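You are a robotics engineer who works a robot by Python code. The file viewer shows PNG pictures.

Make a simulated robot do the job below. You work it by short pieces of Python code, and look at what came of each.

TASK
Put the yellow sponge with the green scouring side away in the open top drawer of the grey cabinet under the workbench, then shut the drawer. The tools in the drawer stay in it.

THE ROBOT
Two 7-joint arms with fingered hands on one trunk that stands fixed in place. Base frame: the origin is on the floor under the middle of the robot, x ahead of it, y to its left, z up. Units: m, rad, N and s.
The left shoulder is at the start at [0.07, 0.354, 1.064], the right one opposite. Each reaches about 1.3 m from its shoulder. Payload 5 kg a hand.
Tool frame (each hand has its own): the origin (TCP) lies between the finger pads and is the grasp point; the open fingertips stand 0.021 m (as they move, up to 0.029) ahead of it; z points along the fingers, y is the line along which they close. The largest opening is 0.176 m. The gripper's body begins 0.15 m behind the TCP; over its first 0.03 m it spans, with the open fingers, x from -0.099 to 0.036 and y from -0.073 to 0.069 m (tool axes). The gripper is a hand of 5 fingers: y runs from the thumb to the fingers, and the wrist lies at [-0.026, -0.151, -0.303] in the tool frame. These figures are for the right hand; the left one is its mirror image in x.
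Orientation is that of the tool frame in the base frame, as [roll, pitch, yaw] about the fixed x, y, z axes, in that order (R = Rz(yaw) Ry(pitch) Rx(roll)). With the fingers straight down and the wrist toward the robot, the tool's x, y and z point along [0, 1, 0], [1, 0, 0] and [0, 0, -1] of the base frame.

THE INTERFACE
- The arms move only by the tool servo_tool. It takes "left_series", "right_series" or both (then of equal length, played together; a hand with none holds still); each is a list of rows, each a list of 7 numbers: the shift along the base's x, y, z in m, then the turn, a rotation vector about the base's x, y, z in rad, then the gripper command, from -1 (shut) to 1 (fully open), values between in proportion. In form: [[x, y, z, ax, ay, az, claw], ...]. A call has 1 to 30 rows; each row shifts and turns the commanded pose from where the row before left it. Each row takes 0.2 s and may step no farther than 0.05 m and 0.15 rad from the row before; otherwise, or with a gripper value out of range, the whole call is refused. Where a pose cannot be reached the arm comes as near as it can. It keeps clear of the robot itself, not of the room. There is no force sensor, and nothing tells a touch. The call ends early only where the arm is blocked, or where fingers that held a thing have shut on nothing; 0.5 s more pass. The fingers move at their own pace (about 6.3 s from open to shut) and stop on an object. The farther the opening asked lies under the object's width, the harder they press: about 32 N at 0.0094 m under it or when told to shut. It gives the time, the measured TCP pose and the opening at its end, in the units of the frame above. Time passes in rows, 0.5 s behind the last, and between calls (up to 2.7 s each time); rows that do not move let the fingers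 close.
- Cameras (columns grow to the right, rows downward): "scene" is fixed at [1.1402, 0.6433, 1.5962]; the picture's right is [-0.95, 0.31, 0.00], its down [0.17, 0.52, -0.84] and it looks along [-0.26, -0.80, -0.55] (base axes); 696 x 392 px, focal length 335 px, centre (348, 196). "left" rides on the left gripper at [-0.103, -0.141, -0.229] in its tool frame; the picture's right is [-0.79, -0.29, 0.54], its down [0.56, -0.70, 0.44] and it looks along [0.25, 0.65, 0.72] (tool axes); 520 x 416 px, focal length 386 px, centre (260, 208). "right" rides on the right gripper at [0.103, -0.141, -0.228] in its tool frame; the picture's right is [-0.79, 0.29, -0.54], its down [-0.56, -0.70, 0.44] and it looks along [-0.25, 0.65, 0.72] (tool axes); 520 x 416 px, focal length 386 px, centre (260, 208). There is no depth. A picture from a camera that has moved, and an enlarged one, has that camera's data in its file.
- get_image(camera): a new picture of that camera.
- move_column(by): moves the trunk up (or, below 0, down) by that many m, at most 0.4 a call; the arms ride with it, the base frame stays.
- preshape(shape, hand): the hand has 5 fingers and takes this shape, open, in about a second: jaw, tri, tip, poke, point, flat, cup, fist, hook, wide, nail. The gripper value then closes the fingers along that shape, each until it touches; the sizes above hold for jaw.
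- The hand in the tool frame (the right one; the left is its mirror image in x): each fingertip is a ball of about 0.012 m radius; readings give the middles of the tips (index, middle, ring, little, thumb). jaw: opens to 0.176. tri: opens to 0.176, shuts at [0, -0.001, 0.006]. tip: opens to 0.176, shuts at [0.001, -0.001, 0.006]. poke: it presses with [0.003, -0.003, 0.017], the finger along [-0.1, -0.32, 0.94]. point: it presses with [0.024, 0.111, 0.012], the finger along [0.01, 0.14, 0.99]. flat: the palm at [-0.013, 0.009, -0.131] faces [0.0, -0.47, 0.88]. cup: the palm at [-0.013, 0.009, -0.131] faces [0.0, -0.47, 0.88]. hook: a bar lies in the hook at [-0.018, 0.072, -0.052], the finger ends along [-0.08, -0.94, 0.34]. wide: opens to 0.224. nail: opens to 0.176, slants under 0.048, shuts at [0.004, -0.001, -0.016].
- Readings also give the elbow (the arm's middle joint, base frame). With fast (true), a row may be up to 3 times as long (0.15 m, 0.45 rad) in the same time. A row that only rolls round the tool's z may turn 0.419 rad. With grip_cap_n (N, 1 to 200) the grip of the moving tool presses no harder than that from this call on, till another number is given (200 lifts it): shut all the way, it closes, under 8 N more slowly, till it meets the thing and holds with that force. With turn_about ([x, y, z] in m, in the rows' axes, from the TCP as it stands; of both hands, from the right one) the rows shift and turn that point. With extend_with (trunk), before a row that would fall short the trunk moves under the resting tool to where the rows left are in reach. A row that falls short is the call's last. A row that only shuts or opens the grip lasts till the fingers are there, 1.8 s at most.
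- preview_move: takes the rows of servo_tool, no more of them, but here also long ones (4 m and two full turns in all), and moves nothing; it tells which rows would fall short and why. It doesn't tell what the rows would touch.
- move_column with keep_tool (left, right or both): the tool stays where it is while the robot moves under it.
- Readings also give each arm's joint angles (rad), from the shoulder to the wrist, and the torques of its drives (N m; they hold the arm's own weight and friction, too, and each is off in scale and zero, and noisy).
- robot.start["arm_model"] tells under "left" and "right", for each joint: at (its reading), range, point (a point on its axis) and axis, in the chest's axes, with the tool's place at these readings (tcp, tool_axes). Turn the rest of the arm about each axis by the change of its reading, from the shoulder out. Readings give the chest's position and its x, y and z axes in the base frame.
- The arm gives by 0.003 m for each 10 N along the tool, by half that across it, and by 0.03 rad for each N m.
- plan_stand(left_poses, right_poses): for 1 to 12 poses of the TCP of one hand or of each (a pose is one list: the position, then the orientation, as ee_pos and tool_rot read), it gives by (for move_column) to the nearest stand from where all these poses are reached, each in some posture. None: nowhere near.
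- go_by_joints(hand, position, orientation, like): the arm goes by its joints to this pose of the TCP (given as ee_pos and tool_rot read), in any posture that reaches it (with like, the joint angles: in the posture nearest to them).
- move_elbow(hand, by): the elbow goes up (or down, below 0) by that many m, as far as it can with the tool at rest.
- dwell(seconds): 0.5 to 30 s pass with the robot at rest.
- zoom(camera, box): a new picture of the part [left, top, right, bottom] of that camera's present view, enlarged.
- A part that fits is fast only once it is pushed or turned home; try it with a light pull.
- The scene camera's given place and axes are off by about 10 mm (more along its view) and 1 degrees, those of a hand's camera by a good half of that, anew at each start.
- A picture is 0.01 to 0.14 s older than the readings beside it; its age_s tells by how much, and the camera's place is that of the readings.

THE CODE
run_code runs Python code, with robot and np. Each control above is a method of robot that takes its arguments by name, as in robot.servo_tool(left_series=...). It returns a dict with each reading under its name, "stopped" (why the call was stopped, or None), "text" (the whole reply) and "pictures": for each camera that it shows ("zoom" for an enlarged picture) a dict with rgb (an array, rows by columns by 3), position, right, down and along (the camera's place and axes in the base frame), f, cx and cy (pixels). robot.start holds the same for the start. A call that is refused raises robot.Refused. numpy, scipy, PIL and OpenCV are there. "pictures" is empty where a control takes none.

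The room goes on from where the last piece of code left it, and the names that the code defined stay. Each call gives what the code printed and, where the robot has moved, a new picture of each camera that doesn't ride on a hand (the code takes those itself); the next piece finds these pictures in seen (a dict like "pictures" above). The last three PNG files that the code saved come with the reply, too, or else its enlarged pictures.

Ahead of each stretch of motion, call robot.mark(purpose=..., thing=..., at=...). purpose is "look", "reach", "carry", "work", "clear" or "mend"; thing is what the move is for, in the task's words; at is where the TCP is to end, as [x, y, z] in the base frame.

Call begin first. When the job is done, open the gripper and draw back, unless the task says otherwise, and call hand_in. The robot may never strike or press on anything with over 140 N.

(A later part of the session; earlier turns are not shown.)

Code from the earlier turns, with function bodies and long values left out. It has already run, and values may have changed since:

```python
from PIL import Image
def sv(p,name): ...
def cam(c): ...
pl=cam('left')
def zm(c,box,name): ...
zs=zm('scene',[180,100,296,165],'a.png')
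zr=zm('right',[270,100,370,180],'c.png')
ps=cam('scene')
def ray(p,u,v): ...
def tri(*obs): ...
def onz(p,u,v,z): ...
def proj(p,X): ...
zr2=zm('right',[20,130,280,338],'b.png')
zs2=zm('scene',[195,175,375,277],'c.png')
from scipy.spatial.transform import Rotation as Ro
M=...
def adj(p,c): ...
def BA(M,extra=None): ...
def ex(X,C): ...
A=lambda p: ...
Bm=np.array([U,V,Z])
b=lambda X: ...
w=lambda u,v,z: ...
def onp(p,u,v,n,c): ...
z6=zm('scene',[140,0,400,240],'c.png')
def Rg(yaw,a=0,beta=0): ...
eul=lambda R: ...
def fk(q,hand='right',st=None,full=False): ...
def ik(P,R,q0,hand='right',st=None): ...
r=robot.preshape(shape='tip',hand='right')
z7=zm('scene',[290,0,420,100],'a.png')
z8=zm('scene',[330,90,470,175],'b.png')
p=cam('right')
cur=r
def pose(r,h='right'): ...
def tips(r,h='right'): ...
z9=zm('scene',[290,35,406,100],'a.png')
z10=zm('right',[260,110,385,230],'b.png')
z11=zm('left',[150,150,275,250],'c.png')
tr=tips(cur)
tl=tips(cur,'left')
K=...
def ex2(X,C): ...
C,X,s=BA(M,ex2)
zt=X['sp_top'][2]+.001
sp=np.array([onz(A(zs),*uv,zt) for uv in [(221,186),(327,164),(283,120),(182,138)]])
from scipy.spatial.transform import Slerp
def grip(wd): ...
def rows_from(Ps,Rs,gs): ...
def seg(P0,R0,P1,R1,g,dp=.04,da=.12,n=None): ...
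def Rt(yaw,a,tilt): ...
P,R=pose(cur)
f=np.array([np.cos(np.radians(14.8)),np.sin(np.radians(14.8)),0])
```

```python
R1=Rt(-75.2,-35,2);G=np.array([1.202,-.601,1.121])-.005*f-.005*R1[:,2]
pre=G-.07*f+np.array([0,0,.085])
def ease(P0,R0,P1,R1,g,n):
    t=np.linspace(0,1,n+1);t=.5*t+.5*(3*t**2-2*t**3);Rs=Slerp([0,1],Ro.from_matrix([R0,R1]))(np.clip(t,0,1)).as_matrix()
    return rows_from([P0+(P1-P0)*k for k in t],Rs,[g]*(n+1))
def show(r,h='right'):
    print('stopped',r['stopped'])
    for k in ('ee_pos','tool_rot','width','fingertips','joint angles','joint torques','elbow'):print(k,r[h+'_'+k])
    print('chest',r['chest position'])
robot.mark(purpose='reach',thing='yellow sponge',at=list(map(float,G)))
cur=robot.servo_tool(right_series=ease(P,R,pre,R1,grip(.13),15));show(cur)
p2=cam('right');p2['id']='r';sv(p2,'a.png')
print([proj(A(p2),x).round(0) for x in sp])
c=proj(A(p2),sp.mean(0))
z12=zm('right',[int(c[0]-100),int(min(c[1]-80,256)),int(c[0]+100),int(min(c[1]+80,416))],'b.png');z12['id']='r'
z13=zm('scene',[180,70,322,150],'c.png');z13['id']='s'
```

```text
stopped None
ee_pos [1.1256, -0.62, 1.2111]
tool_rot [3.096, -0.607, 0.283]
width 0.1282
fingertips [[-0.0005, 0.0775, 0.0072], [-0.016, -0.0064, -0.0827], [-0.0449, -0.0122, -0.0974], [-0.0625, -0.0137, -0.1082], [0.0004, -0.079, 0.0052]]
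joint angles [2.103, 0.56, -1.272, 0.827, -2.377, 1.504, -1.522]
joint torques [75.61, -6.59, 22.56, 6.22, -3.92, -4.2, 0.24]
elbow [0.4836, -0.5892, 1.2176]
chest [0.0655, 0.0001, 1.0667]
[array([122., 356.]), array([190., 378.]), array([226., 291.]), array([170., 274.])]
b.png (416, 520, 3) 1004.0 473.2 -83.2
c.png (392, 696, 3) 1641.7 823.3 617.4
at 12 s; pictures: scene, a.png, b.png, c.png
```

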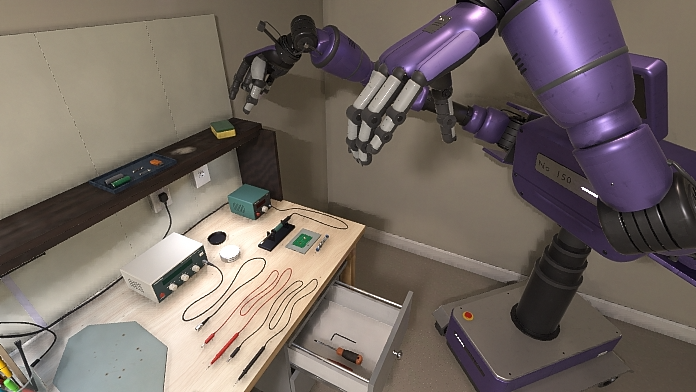

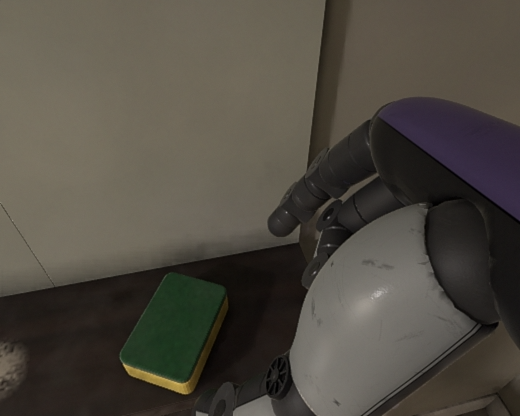

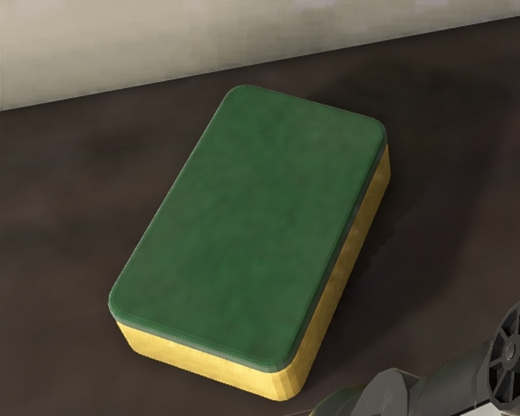

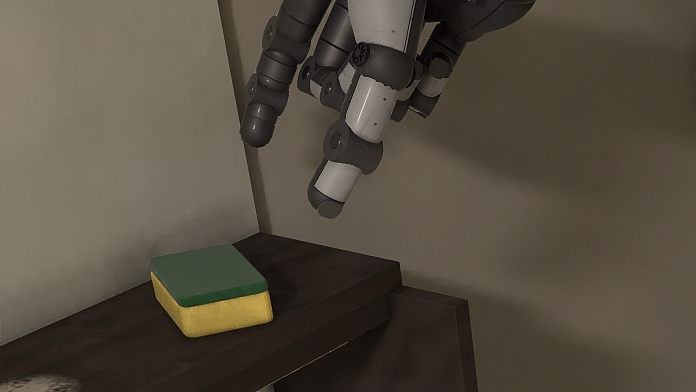

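```python
M.update({'c1':[(z12,103,311),(zs,221,186)],'c2':[(z12,285,375),(zs,329,164)],'c3':[(z12,389,123),(zs,284,119)],'c4':[(z12,233,80),(zs,180,138)],'seam':[(p2,54,287),(z6,197,226),(zr,316,31)]})
tr=tips(cur);K+=[(z13,257,130,tr[0]),(z13,326,196,tr[4]),(p2,281,223,tr[0])]
def ex3(X,C): return ex2(X,C)+[(X['c1'][2]-X[k][2])/.001 for k in('c2','c3','c4')]
C,X,s=BA(M,ex3);print(C,s.cost)
sp=np.array([X[k] for k in('c1','c2','c3','c4')]);print(sp,sp.mean(0),b(sp.mean(0)),b(X['seam']),X['sp_bot'])
for i in range(4):
    d=sp[(i+1)%4]-sp[i];print(np.linalg.norm(d),np.degrees(np.arctan2(d[1],d[0])))
print([b(onz(A(z12),*uv,X['seam'][2])) for uv in [(0,110),(520,15)]])
print([proj(A(p),T).round(0)-[u,v] for p,u,v,T in K])
for n in ('knot','sdtip','sdhole','front_in','front_out'):print(n,X[n],b(X[n]))
```

```text
{'s': array([ 0.0029,  0.0025,  0.001 , -0.0011,  0.0121,  0.0006]), 'l': array([-0.0008, -0.005 ,  0.01  ,  0.0014, -0.0054, -0.0145]), 'r': array([-0.0008, -0.0037,  0.0021,  0.0047,  0.0008, -0.0036])} 31.55707173592512
[[ 1.2201 -0.5475  1.1365]
 [ 1.1577 -0.5626  1.1366]
 [ 1.1829 -0.6541  1.1363]
 [ 1.2451 -0.6384  1.1365]] [ 1.2015 -0.6006  1.1365] [1.2743 0.4248 1.1365] [1.361  0.5495 1.109 ] [ 1.2212 -0.5495  1.1062]
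0.06413583633935259 -166.41911639987256
0.09496878471100281 -74.60998178194959
0.06408839037564434 14.22023578772747
0.09425209002479869 105.3723992481131
[array([1.3598, 0.5255, 1.109 ]), array([1.36  , 0.3058, 1.109 ])]
[array([ 0., -6.]), array([-1., 10.]), array([1., 2.]), array([2., 1.]), array([-1.,  1.]), array([-4.,  0.]), array([-3., -5.]), array([-2., -2.]), array([-1.,  2.]), array([2., 2.]), array([0., 1.]), array([ 0., -4.]), array([1., 2.])]
knot [ 0.9739 -0.1208  0.761 ] [0.7741 0.6032 0.761 ]
sdtip [ 1.0071 -0.1364  0.4044] [0.8086 0.6157 0.4044]
sdhole [ 0.8753 -0.0011  0.4304] [0.6197 0.6181 0.4304]
front_in [0.9099 0.172  0.59  ] [0.5218 0.765  0.59  ]
front_out [0.8976 0.1829 0.592 ] [0.5053 0.7641 0.592 ]
at 12 s; pictures: none, as the robot has not moved
```

```python
P,R=pose(cur)
G=np.array([1.2015,-.6006,1.123])-.003*f-.007*R1[:,2]
rows=ease(P,R,G,R1,grip(.119),7)
pv=robot.preview_move(right_series=rows)['text'];print(pv)
if pv.startswith('every'):
    cur=robot.servo_tool(right_series=rows);show(cur);print(G,tips(cur))
    z14=zm('right',[100,180,395,416],'a.png');z14['id']='r'
    z15=zm('scene',[180,90,296,155],'b.png');z15['id']='s'
```

```text
every row is in reach
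right fingertips at the last pose, as now bent (base frame): [[1.218, -0.677, 1.125], [1.133, -0.612, 1.186], [1.101, -0.614, 1.181], [1.08, -0.618, 1.179], [1.176, -0.527, 1.121]]
stopped None
ee_pos [1.1945, -0.6043, 1.1284]
tool_rot [3.106, -0.612, 0.281]
width 0.1206
fingertips [[0.0, 0.0707, 0.0069], [-0.0154, -0.0055, -0.0814], [-0.0429, -0.0119, -0.0968], [-0.0641, -0.0154, -0.1081], [0.0002, -0.073, 0.0045]]
joint angles [2.03, 0.44, -1.299, 0.607, -2.388, 1.335, -1.522]
joint torques [82.53, -2.58, 18.58, 9.24, -3.64, -4.09, 0.08]
elbow [0.5203, -0.5364, 1.1929]
chest [0.0656, 0.0, 1.0667]
[ 1.1947 -0.6022  1.1287] [[ 1.2166 -0.6717  1.1248]
 [ 1.1353 -0.6127  1.186 ]
 [ 1.1033 -0.6146  1.1826]
 [ 1.0794 -0.6175  1.1795]
 [ 1.1784 -0.5332  1.1227]]
a.png (416, 520, 3) 680.7 282.0 49.4
b.png (392, 696, 3) 2010.2 1008.0 637.0
at 14 s; pictures: scene, a.png, b.png
```

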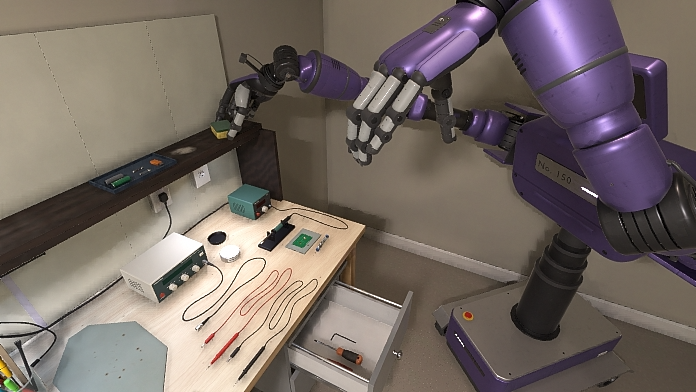

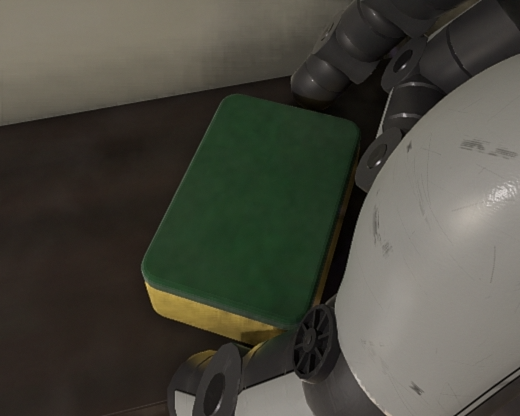

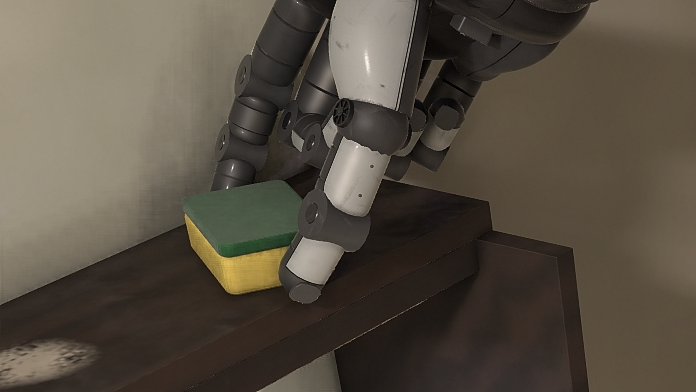

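```python
cur=robot.servo_tool(right_series=[[0,0,0,0,0,0,-1]],grip_cap_n=10);show(cur);print(tips(cur))
grasp=cur
z14=zm('right',[100,180,395,416],'a.png');z14['id']='r'
z15=zm('scene',[180,90,296,155],'b.png');z15['id']='s'
```

```text
stopped None
ee_pos [1.1933, -0.6042, 1.1295]
tool_rot [3.106, -0.613, 0.281]
width 0.0505
fingertips [[0.0011, 0.0275, 0.0067], [-0.0143, -0.006, -0.0951], [-0.0437, -0.0119, -0.1082], [-0.0643, -0.0123, -0.1174], [0.0001, -0.0553, 0.005]]
joint angles [2.03, 0.44, -1.299, 0.609, -2.388, 1.337, -1.522]
joint torques [79.62, -4.98, 16.24, 9.2, -3.65, -4.29, 0.24]
elbow [0.5194, -0.5356, 1.1969]
chest [0.0655, 0.0, 1.0667]
[[ 1.205  -0.6297  1.1255]
 [ 1.127  -0.6136  1.1988]
 [ 1.0951 -0.6162  1.1925]
 [ 1.0736 -0.6216  1.1881]
 [ 1.182  -0.5501  1.1239]]
a.png (416, 520, 3) 680.7 282.0 49.4
b.png (392, 696, 3) 2010.2 1008.0 637.0
at 18 s; pictures: scene, a.png, b.png
```

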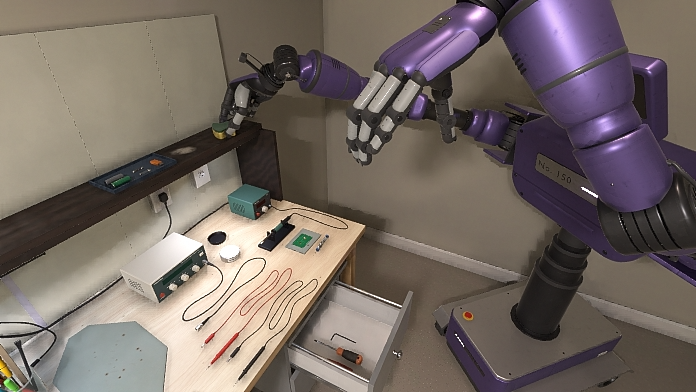

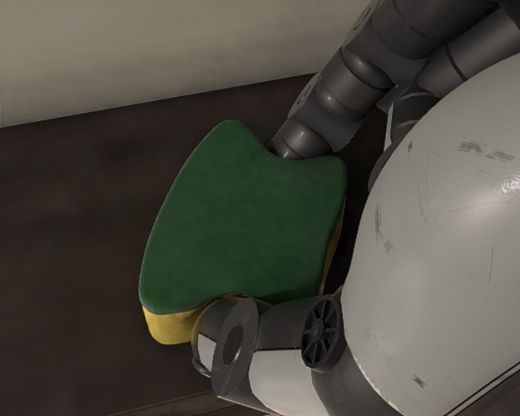

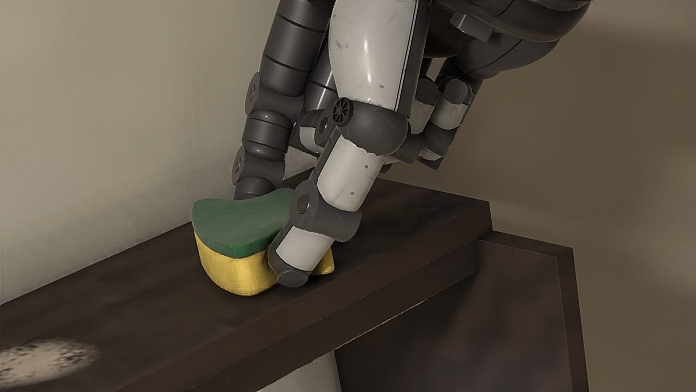

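```python
caps=[((.012,.051,-.134),(.005,.078,-.059),.017),((.005,.078,-.059),(.002,.08,-.017),.016),((.002,.08,-.017),(0,.072,.006),.012),
((-.018,.055,-.132),(-.018,.056,-.047),.017),((-.018,.056,-.047),(-.017,.006,-.05),.017),
((-.049,.05,-.135),(-.048,.05,-.057),.017),((-.048,.05,-.057),(-.046,.004,-.066),.017),
((-.08,.04,-.14),(-.076,.04,-.07),.02),((-.076,.04,-.07),(-.07,0,-.075),.017),
((-.075,.035,-.145),(-.07,-.06,-.2),.028),((.008,.04,-.14),(.012,-.06,-.2),.028),
((.01,-.06,-.17),(.005,-.075,-.09),.028),((.005,-.075,-.09),(0,-.09,-.035),.018),((0,-.09,-.035),(0,-.075,.005),.013),
((-.026,-.1,-.235),(-.026,-.151,-.303),.058),((.103,-.141,-.228),(.1,-.15,-.24),.035)]
HP=np.array([np.array(a)+(np.array(c)-a)*t for a,c,r in caps for t in np.linspace(0,1,6)]);HR=np.repeat([c[2] for c in caps],6)
boxes={'rwall':([.52,.395,.38],[.85,.417,.538]),'lwall':([.52,.718,.38],[.85,.74,.538]),'front':([.503,.37,.37],[.523,.767,.592]),'ifront':([.52,.4,.38],[.536,.73,.51]),'bench':([.748,.27,.66],[1.4,2,.762]),'cab':([.795,.37,.57],[1.3,.77,.63])}
def clear(P,R,HP=HP,HR=HR):
    pts=(P+HP@R.T)@Bm.T;o={}
    for k,(lo,hi) in boxes.items():
        o[k]=round(float((np.linalg.norm(np.maximum(0,np.maximum(np.array(lo)-pts,pts-hi)),axis=1)-HR).min()),3)
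    return o
qg=np.array(cur['right_joint angles'])
for yaw in (-15,0,15,30,45):
  for a in (0,-10,-20,-30):
    best=None
    for u in np.arange(.58,.70,.01):
      for v in np.arange(.47,.545,.01):
        R=Rt(yaw,a,2);P=w(u,v,.427)
        R0=Rg(yaw);cs=np.array([P-.008*R0[:,1]+R0[:,0]*i*.033+R0[:,1]*j*.048 for i in np.linspace(-1,1,7) for j in np.linspace(-1,1,7)])@Bm.T
        if cs[:,1].max()>.587 or ((cs[:,0]>.647)&(cs[:,1]>.54)).any() or cs[:,0].min()<.545: continue
        c=clear(P,R);m=min(c.values())
        if best is None or m>best[0]:best=(m,round(u,2),round(v,2),c)
    print(yaw,a,best)
print(robot.get_image(camera='right')['text'])
```

```text
-15 0 (-0.006, np.float64(0.63), np.float64(0.49), {'rwall': -0.006, 'lwall': 0.169, 'front': 0.009, 'ifront': -0.004, 'bench': 0.075, 'cab': 0.074})
-15 -10 (-0.01, np.float64(0.62), np.float64(0.5), {'rwall': -0.006, 'lwall': 0.163, 'front': 0.003, 'ifront': -0.01, 'bench': 0.086, 'cab': 0.072})
-15 -20 (-0.017, np.float64(0.61), np.float64(0.52), {'rwall': -0.017, 'lwall': 0.146, 'front': -0.004, 'ifront': -0.017, 'bench': 0.102, 'cab': 0.075})
-15 -30 (-0.028, np.float64(0.61), np.float64(0.47), {'rwall': -0.028, 'lwall': 0.197, 'front': -0.001, 'ifront': -0.014, 'bench': 0.103, 'cab': 0.076})
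0 0 (0.001, np.float64(0.63), np.float64(0.5), {'rwall': 0.001, 'lwall': 0.144, 'front': 0.02, 'ifront': 0.008, 'bench': 0.068, 'cab': 0.063})
0 -10 (0.002, np.float64(0.62), np.float64(0.51), {'rwall': 0.002, 'lwall': 0.137, 'front': 0.019, 'ifront': 0.006, 'bench': 0.075, 'cab': 0.056})
0 -20 (-0.005, np.float64(0.61), np.float64(0.52), {'rwall': -0.005, 'lwall': 0.129, 'front': 0.013, 'ifront': 0.0, 'bench': 0.084, 'cab': 0.056})
0 -30 (-0.028, np.float64(0.61), np.float64(0.47), {'rwall': -0.028, 'lwall': 0.181, 'front': 0.017, 'ifront': 0.005, 'bench': 0.064, 'cab': 0.057})
15 0 (-0.004, np.float64(0.61), np.float64(0.51), {'rwall': -0.004, 'lwall': 0.122, 'front': 0.016, 'ifront': 0.003, 'bench': 0.075, 'cab': 0.077})
15 -10 (-0.008, np.float64(0.61), np.float64(0.51), {'rwall': -0.008, 'lwall': 0.124, 'front': 0.029, 'ifront': 0.016, 'bench': 0.067, 'cab': 0.057})
15 -20 (-0.016, np.float64(0.61), np.float64(0.51), {'rwall': -0.016, 'lwall': 0.125, 'front': 0.034, 'ifront': 0.021, 'bench': 0.045, 'cab': 0.045})
15 -30 (-0.025, np.float64(0.61), np.float64(0.51), {'rwall': -0.025, 'lwall': 0.127, 'front': 0.034, 'ifront': 0.021, 'bench': 0.009, 'cab': 0.043})
30 0 (0.007, np.float64(0.6), np.float64(0.53), {'rwall': 0.007, 'lwall': 0.095, 'front': 0.022, 'ifront': 0.011, 'bench': 0.074, 'cab': 0.087})
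30 -10 (0.005, np.float64(0.6), np.float64(0.53), {'rwall': 0.005, 'lwall': 0.096, 'front': 0.037, 'ifront': 0.026, 'bench': 0.054, 'cab': 0.064})
30 -20 (0.003, np.float64(0.6), np.float64(0.53), {'rwall': 0.003, 'lwall': 0.096, 'front': 0.043, 'ifront': 0.03, 'bench': 0.008, 'cab': 0.048})
30 -30 (-0.037, np.float64(0.6), np.float64(0.47), {'rwall': -0.022, 'lwall': 0.157, 'front': 0.042, 'ifront': 0.029, 'bench': -0.037, 'cab': 0.029})
45 0 (0.014, np.float64(0.59), np.float64(0.54), {'rwall': 0.014, 'lwall': 0.083, 'front': 0.025, 'ifront': 0.021, 'bench': 0.067, 'cab': 0.102})
45 -10 (0.014, np.float64(0.58), np.float64(0.54), {'rwall': 0.014, 'lwall': 0.083, 'front': 0.037, 'ifront': 0.027, 'bench': 0.032, 'cab': 0.083})
45 -20 (-0.018, np.float64(0.58), np.float64(0.51), {'rwall': -0.016, 'lwall': 0.113, 'front': 0.042, 'ifront': 0.029, 'bench': -0.018, 'cab': 0.047})
45 -30 (-0.058, np.float64(0.58), np.float64(0.47), {'rwall': -0.028, 'lwall': 0.153, 'front': 0.041, 'ifront': 0.029, 'bench': -0.058, 'cab': 0.01})
taken
at 18 s; pictures: none, as the robot has not moved
```

```python
from scipy.interpolate import CubicSpline,PchipInterpolator
z16=zm('right',[100,180,395,416],'a.png');z17=zm('scene',[180,90,296,155],'b.png')
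for yaw,a,t in [(45,-10,-10),(45,-12,-8),(35,-12,-8),(30,-15,-8)]:
    print(yaw,a,t,clear(w(.598,.515,.43),Rt(yaw,a,t)),clear(w(.598,.515,.58),Rt(yaw,a,t)))
P,R=pose(cur);pb=b(P)
def curve(keys,n):
    keys=np.array(keys,float)
    d=np.r_[0,np.cumsum(np.linalg.norm(np.diff(keys[:,:3],axis=0),axis=1))]
    t=np.linspace(0,1,n+1);t=.55*t+.45*(3*t**2-2*t**3)
    k=PchipInterpolator(d,keys)(t*d[-1])
    return [w(*x[:3]) for x in k],[Rt(*x[3:]) for x in k]
keys=[list(pb)+[-75.2,-35,2],[pb[0]-.03,pb[1]-.015,pb[2]+.05,-75,-35,2],[1.10,.42,1.19,-62,-33,2],[.85,.45,1.07,-28,-26,2],[.65,.50,.88,12,-17,-2],[.60,.515,.68,38,-12,-8]]
Ps,Rs=curve(keys,28);Rs[0]=R;Ps[0]=P
rows=rows_from(Ps,Rs,[-1]*29)
print(np.linalg.norm(np.array(rows)[:,:3],axis=1).max(),np.linalg.norm(np.array(rows)[:,3:6],axis=1).max())
def sim(Ps,Rs,st,step=3):
    q=np.array(st['right_joint angles']);off=pose(st)[0]-fk(q,st=st)[0]
    for i,(p,r) in enumerate(zip(Ps,Rs)):
        q,e=ik(p-off,r,q,st=st)
        if i%step==0 or i==len(Ps)-1:print(i,b(p),q.round(2),round(e,4),'elbow',b(fk(q,st=st,full=True)[2][3]).round(2),min(clear(p,r).values()))
    return q
sim(Ps+[w(.598,.515,z) for z in (.62,.56,.5,.43)],Rs+[Rs[-1]]*4,cur)
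print(robot.preview_move(right_series=rows+[[0,0,-.25,0,0,0,-1]])['text'])
```

```text
a.png (416, 520, 3) 680.7 282.0 49.4
b.png (392, 696, 3) 2010.2 1008.0 637.0
45 -10 -10 {'rwall': -0.003, 'lwall': 0.099, 'front': 0.058, 'ifront': 0.047, 'bench': 0.014, 'cab': 0.065} {'rwall': 0.042, 'lwall': 0.113, 'front': 0.06, 'ifront': 0.068, 'bench': 0.019, 'cab': 0.086}
45 -12 -8 {'rwall': -0.004, 'lwall': 0.101, 'front': 0.061, 'ifront': 0.048, 'bench': 0.004, 'cab': 0.059} {'rwall': 0.04, 'lwall': 0.114, 'front': 0.061, 'ifront': 0.069, 'bench': 0.012, 'cab': 0.083}
35 -12 -8 {'rwall': -0.004, 'lwall': 0.103, 'front': 0.048, 'ifront': 0.035, 'bench': 0.024, 'cab': 0.06} {'rwall': 0.04, 'lwall': 0.116, 'front': 0.048, 'ifront': 0.077, 'bench': 0.011, 'cab': 0.076}
30 -15 -8 {'rwall': -0.004, 'lwall': 0.106, 'front': 0.041, 'ifront': 0.028, 'bench': 0.02, 'cab': 0.053} {'rwall': 0.041, 'lwall': 0.118, 'front': 0.041, 'ifront': 0.073, 'bench': 0.002, 'cab': 0.068}
0.04447357055253125 0.1093751042547147
0 [1.271  0.4166 1.1295] [ 2.04  0.42 -1.3   0.57 -2.38  1.34 -1.54] 0.0 elbow [ 0.74 -0.    1.2 ] 0.348
3 [1.2335 0.4018 1.1811] [ 2.08  0.48 -1.29  0.73 -2.38  1.45 -1.52] 0.0 elbow [ 0.75 -0.04  1.21] 0.399
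6 [1.1384 0.4145 1.1893] [ 2.07  0.59 -1.26  1.07 -2.3   1.57 -1.49] 0.0 elbow [ 0.77 -0.09  1.2 ] 0.408
9 [1.0296 0.4281 1.1765] [ 2.04  0.68 -1.22  1.35 -2.19  1.62 -1.52] 0.0 elbow [ 0.78 -0.13  1.19] 0.395
12 [0.9183 0.4403 1.1164] [ 1.97  0.75 -1.19  1.61 -2.08  1.59 -1.56] 0.0 elbow [ 0.79 -0.16  1.15] 0.334
15 [0.8131 0.4571 1.0451] [ 1.88  0.77 -1.18  1.79 -2.    1.5  -1.67] 0.0 elbow [ 0.8  -0.16  1.12] 0.263
18 [0.7122 0.4822 0.9642] [ 1.8   0.73 -1.21  1.86 -1.94  1.39 -1.84] 0.0 elbow [ 0.8  -0.14  1.09] 0.185
21 [0.6481 0.5005 0.8756] [ 1.71  0.68 -1.26  1.86 -1.89  1.28 -2.08] 0.0 elbow [ 0.79 -0.11  1.05] 0.111
24 [0.6162 0.5096 0.7844] [ 1.63  0.63 -1.31  1.8  -1.86  1.2  -2.33] 0.0 elbow [ 0.78 -0.09  1.01] 0.055
27 [0.6014 0.5143 0.7024] [ 1.56  0.58 -1.36  1.72 -1.83  1.14 -2.54] 0.0 elbow [ 0.77 -0.07  0.98] 0.025
30 [0.598 0.515 0.56 ] [ 1.41  0.55 -1.44  1.64 -1.93  1.   -2.63] 0.0 elbow [ 0.76 -0.07  0.91] 0.013
32 [0.598 0.515 0.43 ] [ 1.29  0.5  -1.49  1.5  -2.01  0.85 -2.69] 0.0 elbow [ 0.73 -0.06  0.85] -0.005
every row is in reach
right fingertips at the last pose, as now bent (base frame): [[0.805, -0.044, 0.419], [0.816, -0.083, 0.522], [0.832, -0.11, 0.529], [0.846, -0.127, 0.534], [0.747, -0.091, 0.431]]
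at 18 s; pictures: scene, a.png, b.png
```

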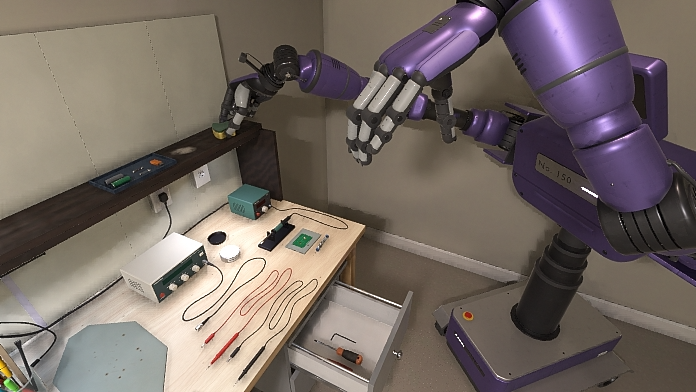

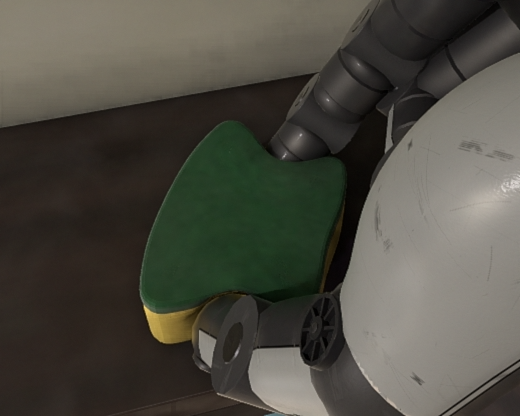

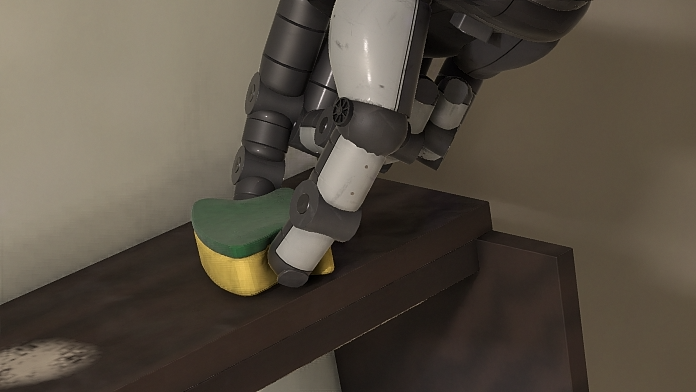

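```python
keys=[list(pb)+[-75.2,-35,2],[pb[0]-.03,pb[1]-.015,pb[2]+.05,-75,-35,2],[1.10,.42,1.19,-64,-33,2],[.85,.45,1.08,-35,-24,2],[.66,.505,.91,0,-13,0],[.605,.525,.73,20,-8,-3]]
Ps,Rs=curve(keys,27);Rs[0]=R;Ps[0]=P
rows=rows_from(Ps,Rs,[-1]*28)
robot.mark(purpose='carry',thing='yellow sponge',at=list(map(float,w(.605,.525,.43))))
cur=robot.servo_tool(right_series=rows);show(cur);print(b(cur['right_ee_pos']),b(cur['right_elbow']))
p3=cam('right');p3['id']='r';sv(p3,'a.png')
z17=zm('scene',[250,150,560,392],'b.png');z17['id']='s'
p4=cam('left');p4['id']='l';sv(p4,'c.png')
```

```text
stopped stopped in row 7 (right hand): the held thing left the tool; the commanded pose is now the measured one
ee_pos [1.0809, -0.4887, 1.1886]
tool_rot [3.088, -0.582, 0.47]
width 0.0051
fingertips [[0.0027, 0.0078, 0.0072], [-0.016, -0.0056, -0.0816], [-0.0442, -0.0129, -0.0965], [-0.0632, -0.0144, -0.1076], [0.0, -0.0244, 0.0055]]
joint angles [2.056, 0.623, -1.246, 1.18, -2.306, 1.606, -1.45]
joint torques [72.97, -4.18, 28.66, 4.64, -4.6, -3.77, 0.44]
elbow [0.4738, -0.6165, 1.1936]
chest [0.0661, -0.0002, 1.0661]
[1.1099 0.4187 1.1886] [ 0.771  -0.1009  1.1936]
b.png (392, 696, 3) 542.7 255.7 74.5
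at 21 s; pictures: scene, a.png, b.png, c.png
```

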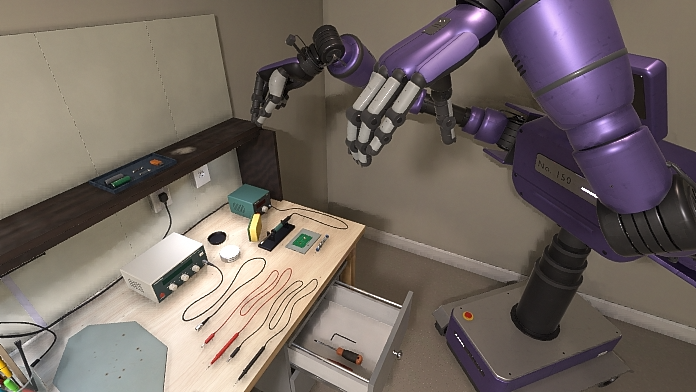

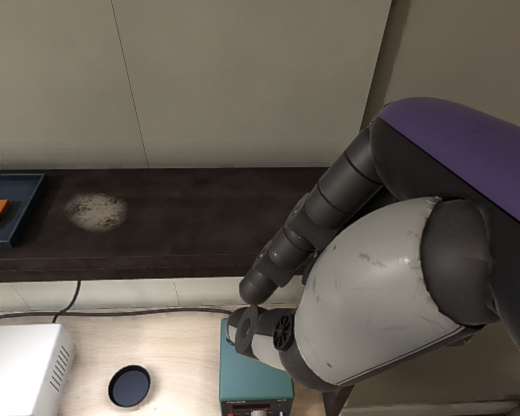

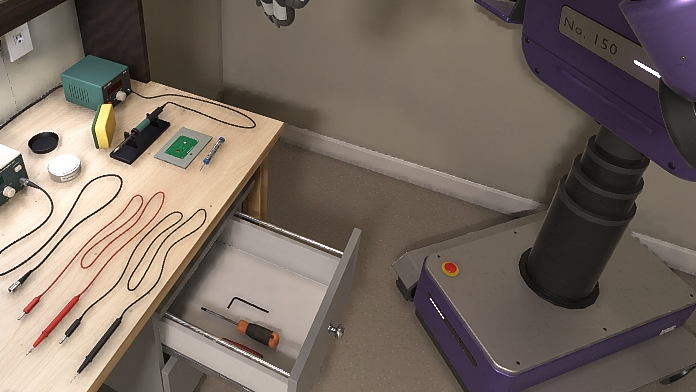

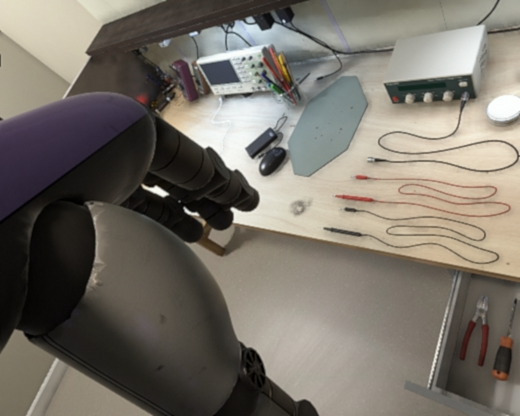

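```python
z18=zm('scene',[195,175,375,277],'a.png');z18['id']='s'
z19=zm('scene',[200,195,316,260],'b.png');z19['id']='s'
z20=zm('right',[80,260,340,416],'c.png');z20['id']='r'
```

```text
a.png (392, 696, 3) 1287.6 590.1 80.7
b.png (392, 696, 3) 2010.2 888.0 7.0
c.png (416, 520, 3) 772.3 360.0 0.0
at 21 s; pictures: a.png, b.png, c.png
```

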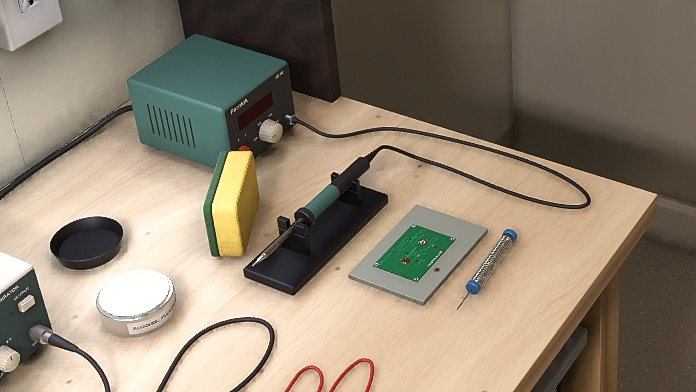

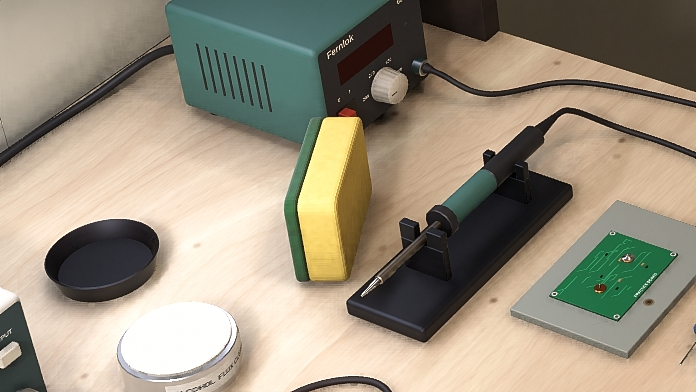

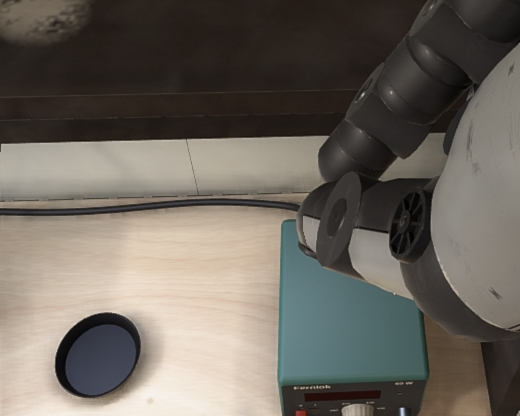

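```python
zb=X['knot'][2];print(zb)
bot=[onz(A(z19),*uv,zb) for uv in [(295,283),(348,282)]];print(bot)
for h in (.06,.064,.068):
    top=np.array([onz(A(z19),*uv,zb+h) for uv in [(284,200),(336,200),(361,116),(309,117)]]);print(h,top,top.mean(0),b(top.mean(0)))
top=np.array([onz(A(z19),*uv,zb+.064) for uv in [(284,200),(336,200),(361,116),(309,117)]])
for i in range(4):
    d=top[(i+1)%4]-top[i];print(np.linalg.norm(d),np.degrees(np.arctan2(d[1],d[0])))
print('iron tip',X['iron'],b(X['iron']))
print('iron collar',tri((A(zr2),222,141),(A(z19),442,218)),'iron end',tri((A(zr2),248,230),(A(z19),538,132)))
print('station',[b(tri((A(zr2),*p),(A(zs2),*q))[0]) for p,q in [((371,154),(224,111)),((398,243),(287,62)),((463,144),(128,79))]])
print('lid',b(onz(A(z19),102,258,zb+.01)),'tin',b(X['tin']))
print('side board',b(onz(A(zs2),334,101,zb)),b(onz(A(zs2),341,96,zb)))
im=np.hstack([zs2['rgb'][60:200,180:354],z18['rgb'][60:200,180:354]]).astype(np.uint8)
Image.fromarray(im).resize((1392,560),Image.LANCZOS).save('a.png')
d=np.abs(zs2['rgb'].astype(int)-z18['rgb'].astype(int)).clip(0,85)*3;Image.fromarray(d.astype(np.uint8)).save('b.png')
z21=zm('scene',[240,10,430,140],'c.png');z21['id']='s'
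```

```text
0.7609688136880467
[array([ 1.1814, -0.3712,  0.761 ]), array([ 1.15  , -0.3619,  0.761 ])]
0.06 [[ 1.1782 -0.3779  0.821 ]
 [ 1.1482 -0.3681  0.821 ]
 [ 1.1244 -0.4507  0.821 ]
 [ 1.1563 -0.4599  0.821 ]] [ 1.1518 -0.4141  0.821 ] [1.1073 0.5216 0.821 ]
0.064 [[ 1.178  -0.3726  0.825 ]
 [ 1.1482 -0.3629  0.825 ]
 [ 1.1245 -0.4451  0.825 ]
 [ 1.1562 -0.4542  0.825 ]] [ 1.1517 -0.4087  0.825 ] [1.1034 0.5254 0.825 ]
0.068 [[ 1.1778 -0.3673  0.829 ]
 [ 1.1481 -0.3577  0.829 ]
 [ 1.1246 -0.4394  0.829 ]
 [ 1.1561 -0.4485  0.829 ]] [ 1.1517 -0.4032  0.829 ] [1.0995 0.5292 0.829 ]
0.03133895339669131 161.96975731880136
0.08554840734928969 -106.08339124949468
0.032980297148448946 -16.016985758935935
0.0844618256965832 75.04236449871692
iron tip [ 1.1401 -0.3025  0.8029] [1.0201 0.5922 0.8029]
iron collar (array([ 1.0882, -0.357 ,  0.8003]), [0.0, 0.0]) iron end (array([ 1.0167, -0.4278,  0.8   ]), [0.0009, 0.0009])
station [array([1.1573, 0.463 , 0.8482]), array([1.1551, 0.3604, 0.848 ]), array([1.2852, 0.4626, 0.8486])]
lid [1.2114 0.6172 0.771 ] tin [1.1052 0.6612 0.7839]
side board [1.1514 0.2973 0.761 ] [1.1503 0.2852 0.761 ]
c.png (392, 696, 3) 1010.2 387.2 560.9
at 21 s; pictures: a.png, b.png, c.png
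```

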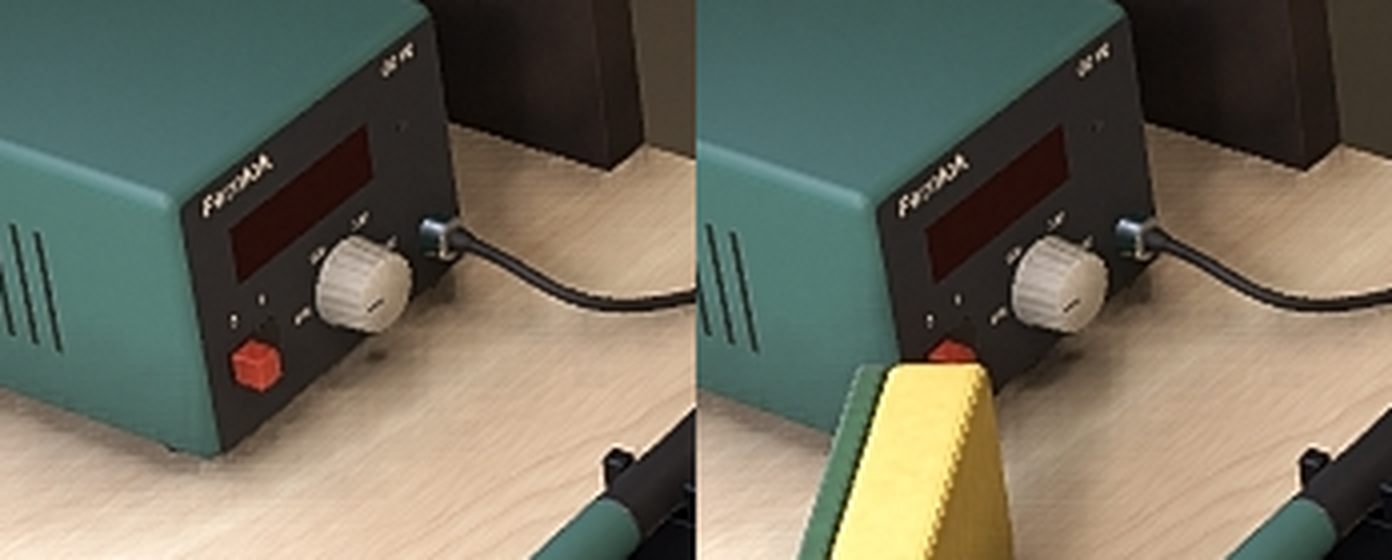

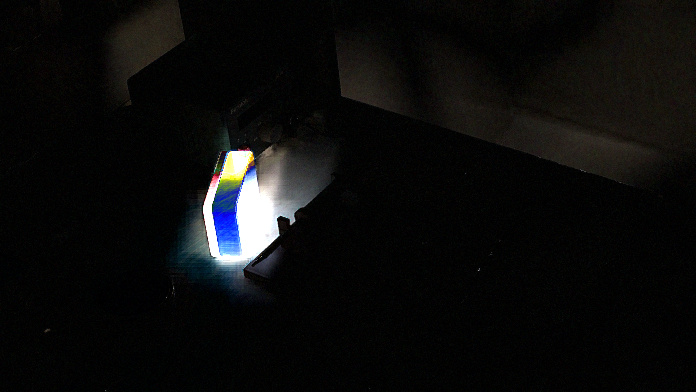

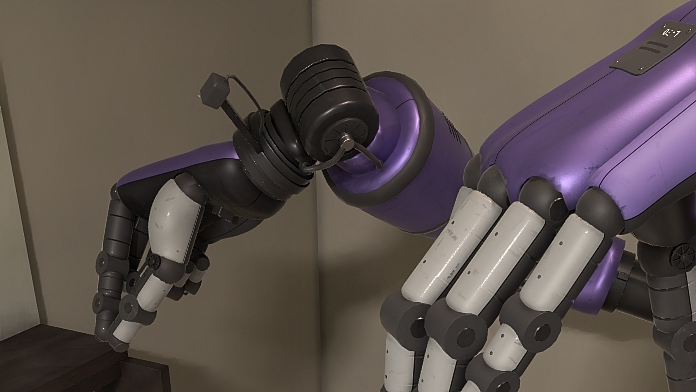

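```python
R2=Rt(-16.5,11,5);G2=np.array([1.152,-.409,.797])-.006*R2[:,2]
robot.mark(purpose='mend',thing='yellow sponge',at=list(map(float,G2)))
cur=robot.preshape(shape='tri',hand='right');show(cur)
P,R=pose(cur);pb=b(P);gb=b(G2)
keys=[list(pb)+[-64,-33,2],[1.055,.47,1.08,-45,-15,3],[1.07,.515,.97,-25,4,5],[gb[0]-.012,gb[1]+.005,.895,-16.5,11,5]]
Ps,Rs=curve(keys,14);Rs[0]=R;Ps[0]=P
rows=rows_from(Ps,Rs,[grip(.07)]*15)
pv=robot.preview_move(right_series=rows+[list(G2-Ps[-1])+[0,0,0,grip(.07)]])['text'];print(pv)
if pv.startswith('every'):
    cur=robot.servo_tool(right_series=rows);show(cur)
    p5=cam('right');p5['id']='r';sv(p5,'a.png');print([proj(A(p5),x).round(0) for x in top])
    z22=zm('right',[100,220,345,416],'b.png');z22['id']='r'
    z23=zm('scene',[180,150,375,260],'c.png');z23['id']='s'
```

```text
stopped None
ee_pos [1.0799, -0.4879, 1.1889]
tool_rot [3.091, -0.583, 0.468]
width 0.1622
fingertips [[0.0113, 0.0828, 0.0105], [-0.0159, 0.0871, 0.0064], [-0.0442, -0.0129, -0.0965], [-0.0632, -0.0144, -0.1076], [-0.0004, -0.0981, 0.0052]]
joint angles [2.056, 0.625, -1.244, 1.182, -2.304, 1.606, -1.452]
joint torques [70.57, -4.1, 31.22, 2.38, -4.34, -3.67, 0.02]
elbow [0.4786, -0.6194, 1.1947]
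chest [0.0657, -0.0001, 1.0662]
every row is in reach
right fingertips at the last pose, as now bent (base frame): [[1.243, -0.423, 0.798], [1.241, -0.451, 0.806], [1.123, -0.426, 0.904], [1.117, -0.441, 0.918], [1.055, -0.381, 0.79]]
stopped None
ee_pos [1.1462, -0.3965, 0.8926]
tool_rot [3.048, 0.193, 1.267]
width 0.07
fingertips [[0.0143, 0.0471, 0.007], [-0.0156, 0.0461, 0.0074], [-0.0441, -0.0121, -0.0971], [-0.0632, -0.0144, -0.1076], [0.0006, -0.0495, 0.0046]]
joint angles [1.883, 0.354, -1.487, 0.831, -2.222, 1.3, -2.393]
joint torques [84.6, 1.44, 25.58, 1.66, -3.55, -3.13, 0.5]
elbow [0.5498, -0.4923, 1.12]
chest [0.0658, 0.0, 1.0662]
[array([182., 275.]), array([166., 306.]), array([242., 359.]), array([251., 325.])]
b.png (416, 520, 3) 819.6 339.6 -25.5
c.png (392, 696, 3) 1193.9 599.2 163.9
at 26 s; pictures: scene, a.png, b.png, c.png
```

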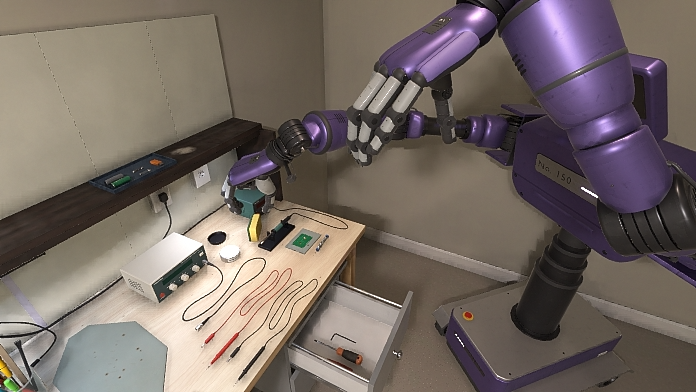

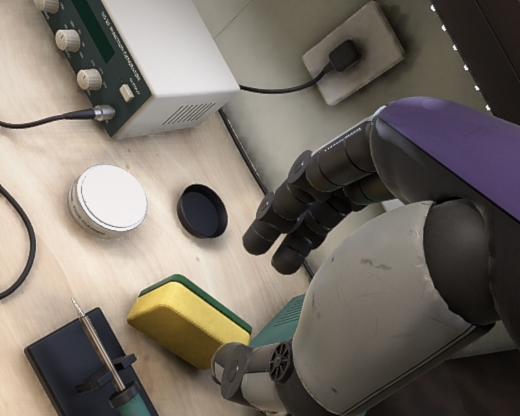

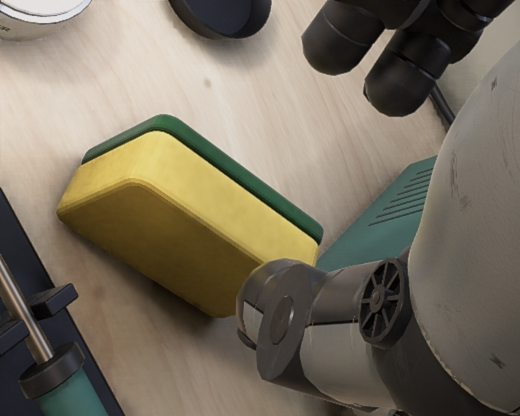

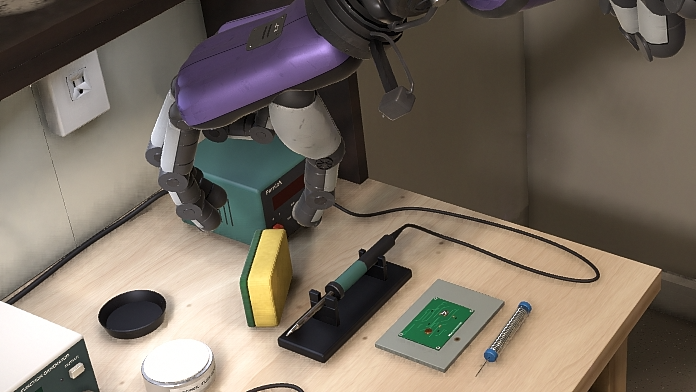

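```python
t1=tri((A(z22),162,112),(A(z19),284,200));t2=tri((A(z22),133,183),(A(z19),336,200));t3=tri((A(z22),324,227),(A(z19),309,117))
print(t1,t2,t3,tri((A(p5),72,298),(A(zs2),256,261)))
cen=(t2[0]+t3[0])/2;print(cen)
assert np.linalg.norm(cen-[1.152,-.409,.825])<.012
G2=np.array([cen[0],cen[1],cen[2]-.032])-.007*R2[:,2]
P,R=pose(cur)
cur=robot.servo_tool(right_series=ease(P,R,G2,R2,grip(.062),6));show(cur);print(G2,tips(cur))
z22=zm('right',[100,200,370,416],'a.png');z22['id']='r'
z23=zm('scene',[200,185,325,255],'b.png');z23['id']='s'
```

```text
(array([ 1.1768, -0.3656,  0.8289]), [0.0014, 0.0014]) (array([ 1.1473, -0.3597,  0.8264]), [0.0011, 0.0011]) (array([ 1.1563, -0.4595,  0.8214]), [0.0, 0.0]) (array([ 1.1399, -0.2989,  0.8056]), [0.0002, 0.0002])
[ 1.1518 -0.4096  0.8239]
stopped None
ee_pos [1.1517, -0.4082, 0.8003]
tool_rot [3.06, 0.187, 1.268]
width 0.0615
fingertips [[0.0151, 0.0428, 0.007], [-0.0155, 0.0427, 0.0074], [-0.0432, -0.0121, -0.0971], [-0.0642, -0.0158, -0.1072], [0.0001, -0.0451, 0.0057]]
joint angles [1.784, 0.368, -1.487, 0.827, -2.267, 1.222, -2.354]
joint torques [84.31, 2.87, 27.14, 0.62, -3.54, -2.63, 0.57]
elbow [0.5481, -0.4969, 1.0736]
chest [0.0656, 0.0, 1.0661]
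[ 1.1516 -0.4081  0.7987] [[ 1.1972 -0.4075  0.7941]
 [ 1.1881 -0.4363  0.7994]
 [ 1.1253 -0.4258  0.9025]
 [ 1.1154 -0.4424  0.916 ]
 [ 1.1087 -0.3965  0.7911]]
a.png (416, 520, 3) 743.7 308.1 15.4
b.png (392, 696, 3) 1865.5 824.1 62.4
at 28 s; pictures: scene, a.png, b.png
```

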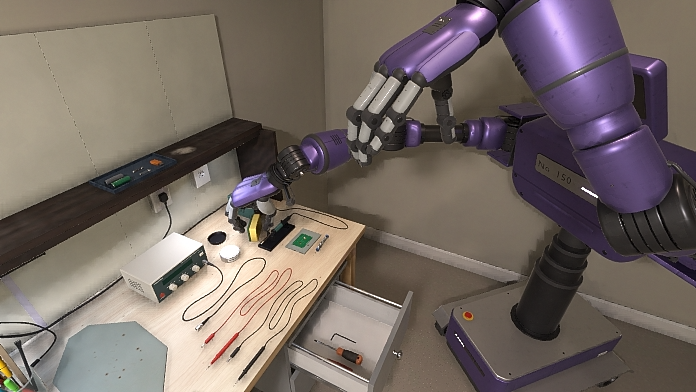

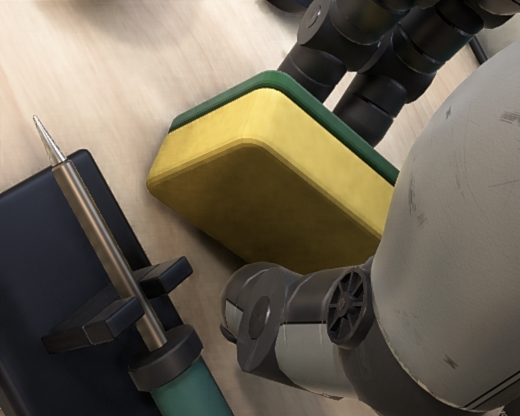

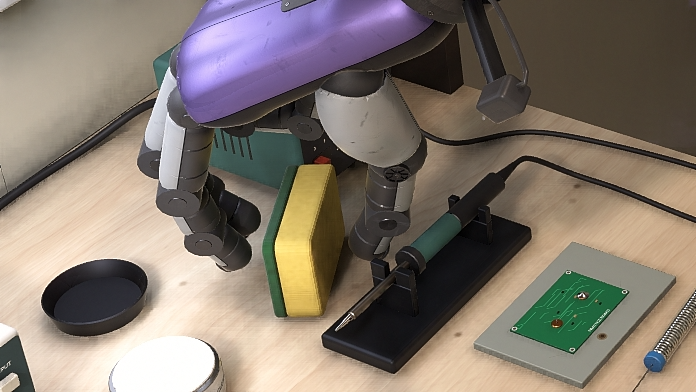

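```python
gh=grip(.017)
cur=robot.servo_tool(right_series=[[0,0,0,0,0,0,gh]]);show(cur);print(tips(cur))
z22=zm('right',[100,200,370,416],'a.png');z22['id']='r'
z23=zm('scene',[200,185,325,255],'b.png');z23['id']='s'
```

```text
stopped None
ee_pos [1.1522, -0.4086, 0.7995]
tool_rot [3.058, 0.189, 1.268]
width 0.0178
fingertips [[0.0155, 0.0207, 0.0067], [-0.0148, 0.0189, 0.0055], [-0.0424, -0.0121, -0.1058], [-0.0631, -0.0127, -0.117], [0.0006, -0.0219, 0.0052]]
joint angles [1.784, 0.368, -1.487, 0.829, -2.269, 1.222, -2.354]
joint torques [83.37, 2.93, 26.61, 2.99, -3.58, -2.62, 0.62]
elbow [0.5472, -0.5023, 1.0722]
chest [0.0658, 0.0, 1.066]
[[ 1.1767 -0.4013  0.7917]
 [ 1.1661 -0.4289  0.7984]
 [ 1.1257 -0.4234  0.91  ]
 [ 1.1188 -0.4404  0.9248]
 [ 1.1316 -0.4029  0.7925]]
a.png (416, 520, 3) 743.7 308.1 15.4
b.png (392, 696, 3) 1865.5 824.1 62.4
at 30 s; pictures: scene, a.png, b.png
```

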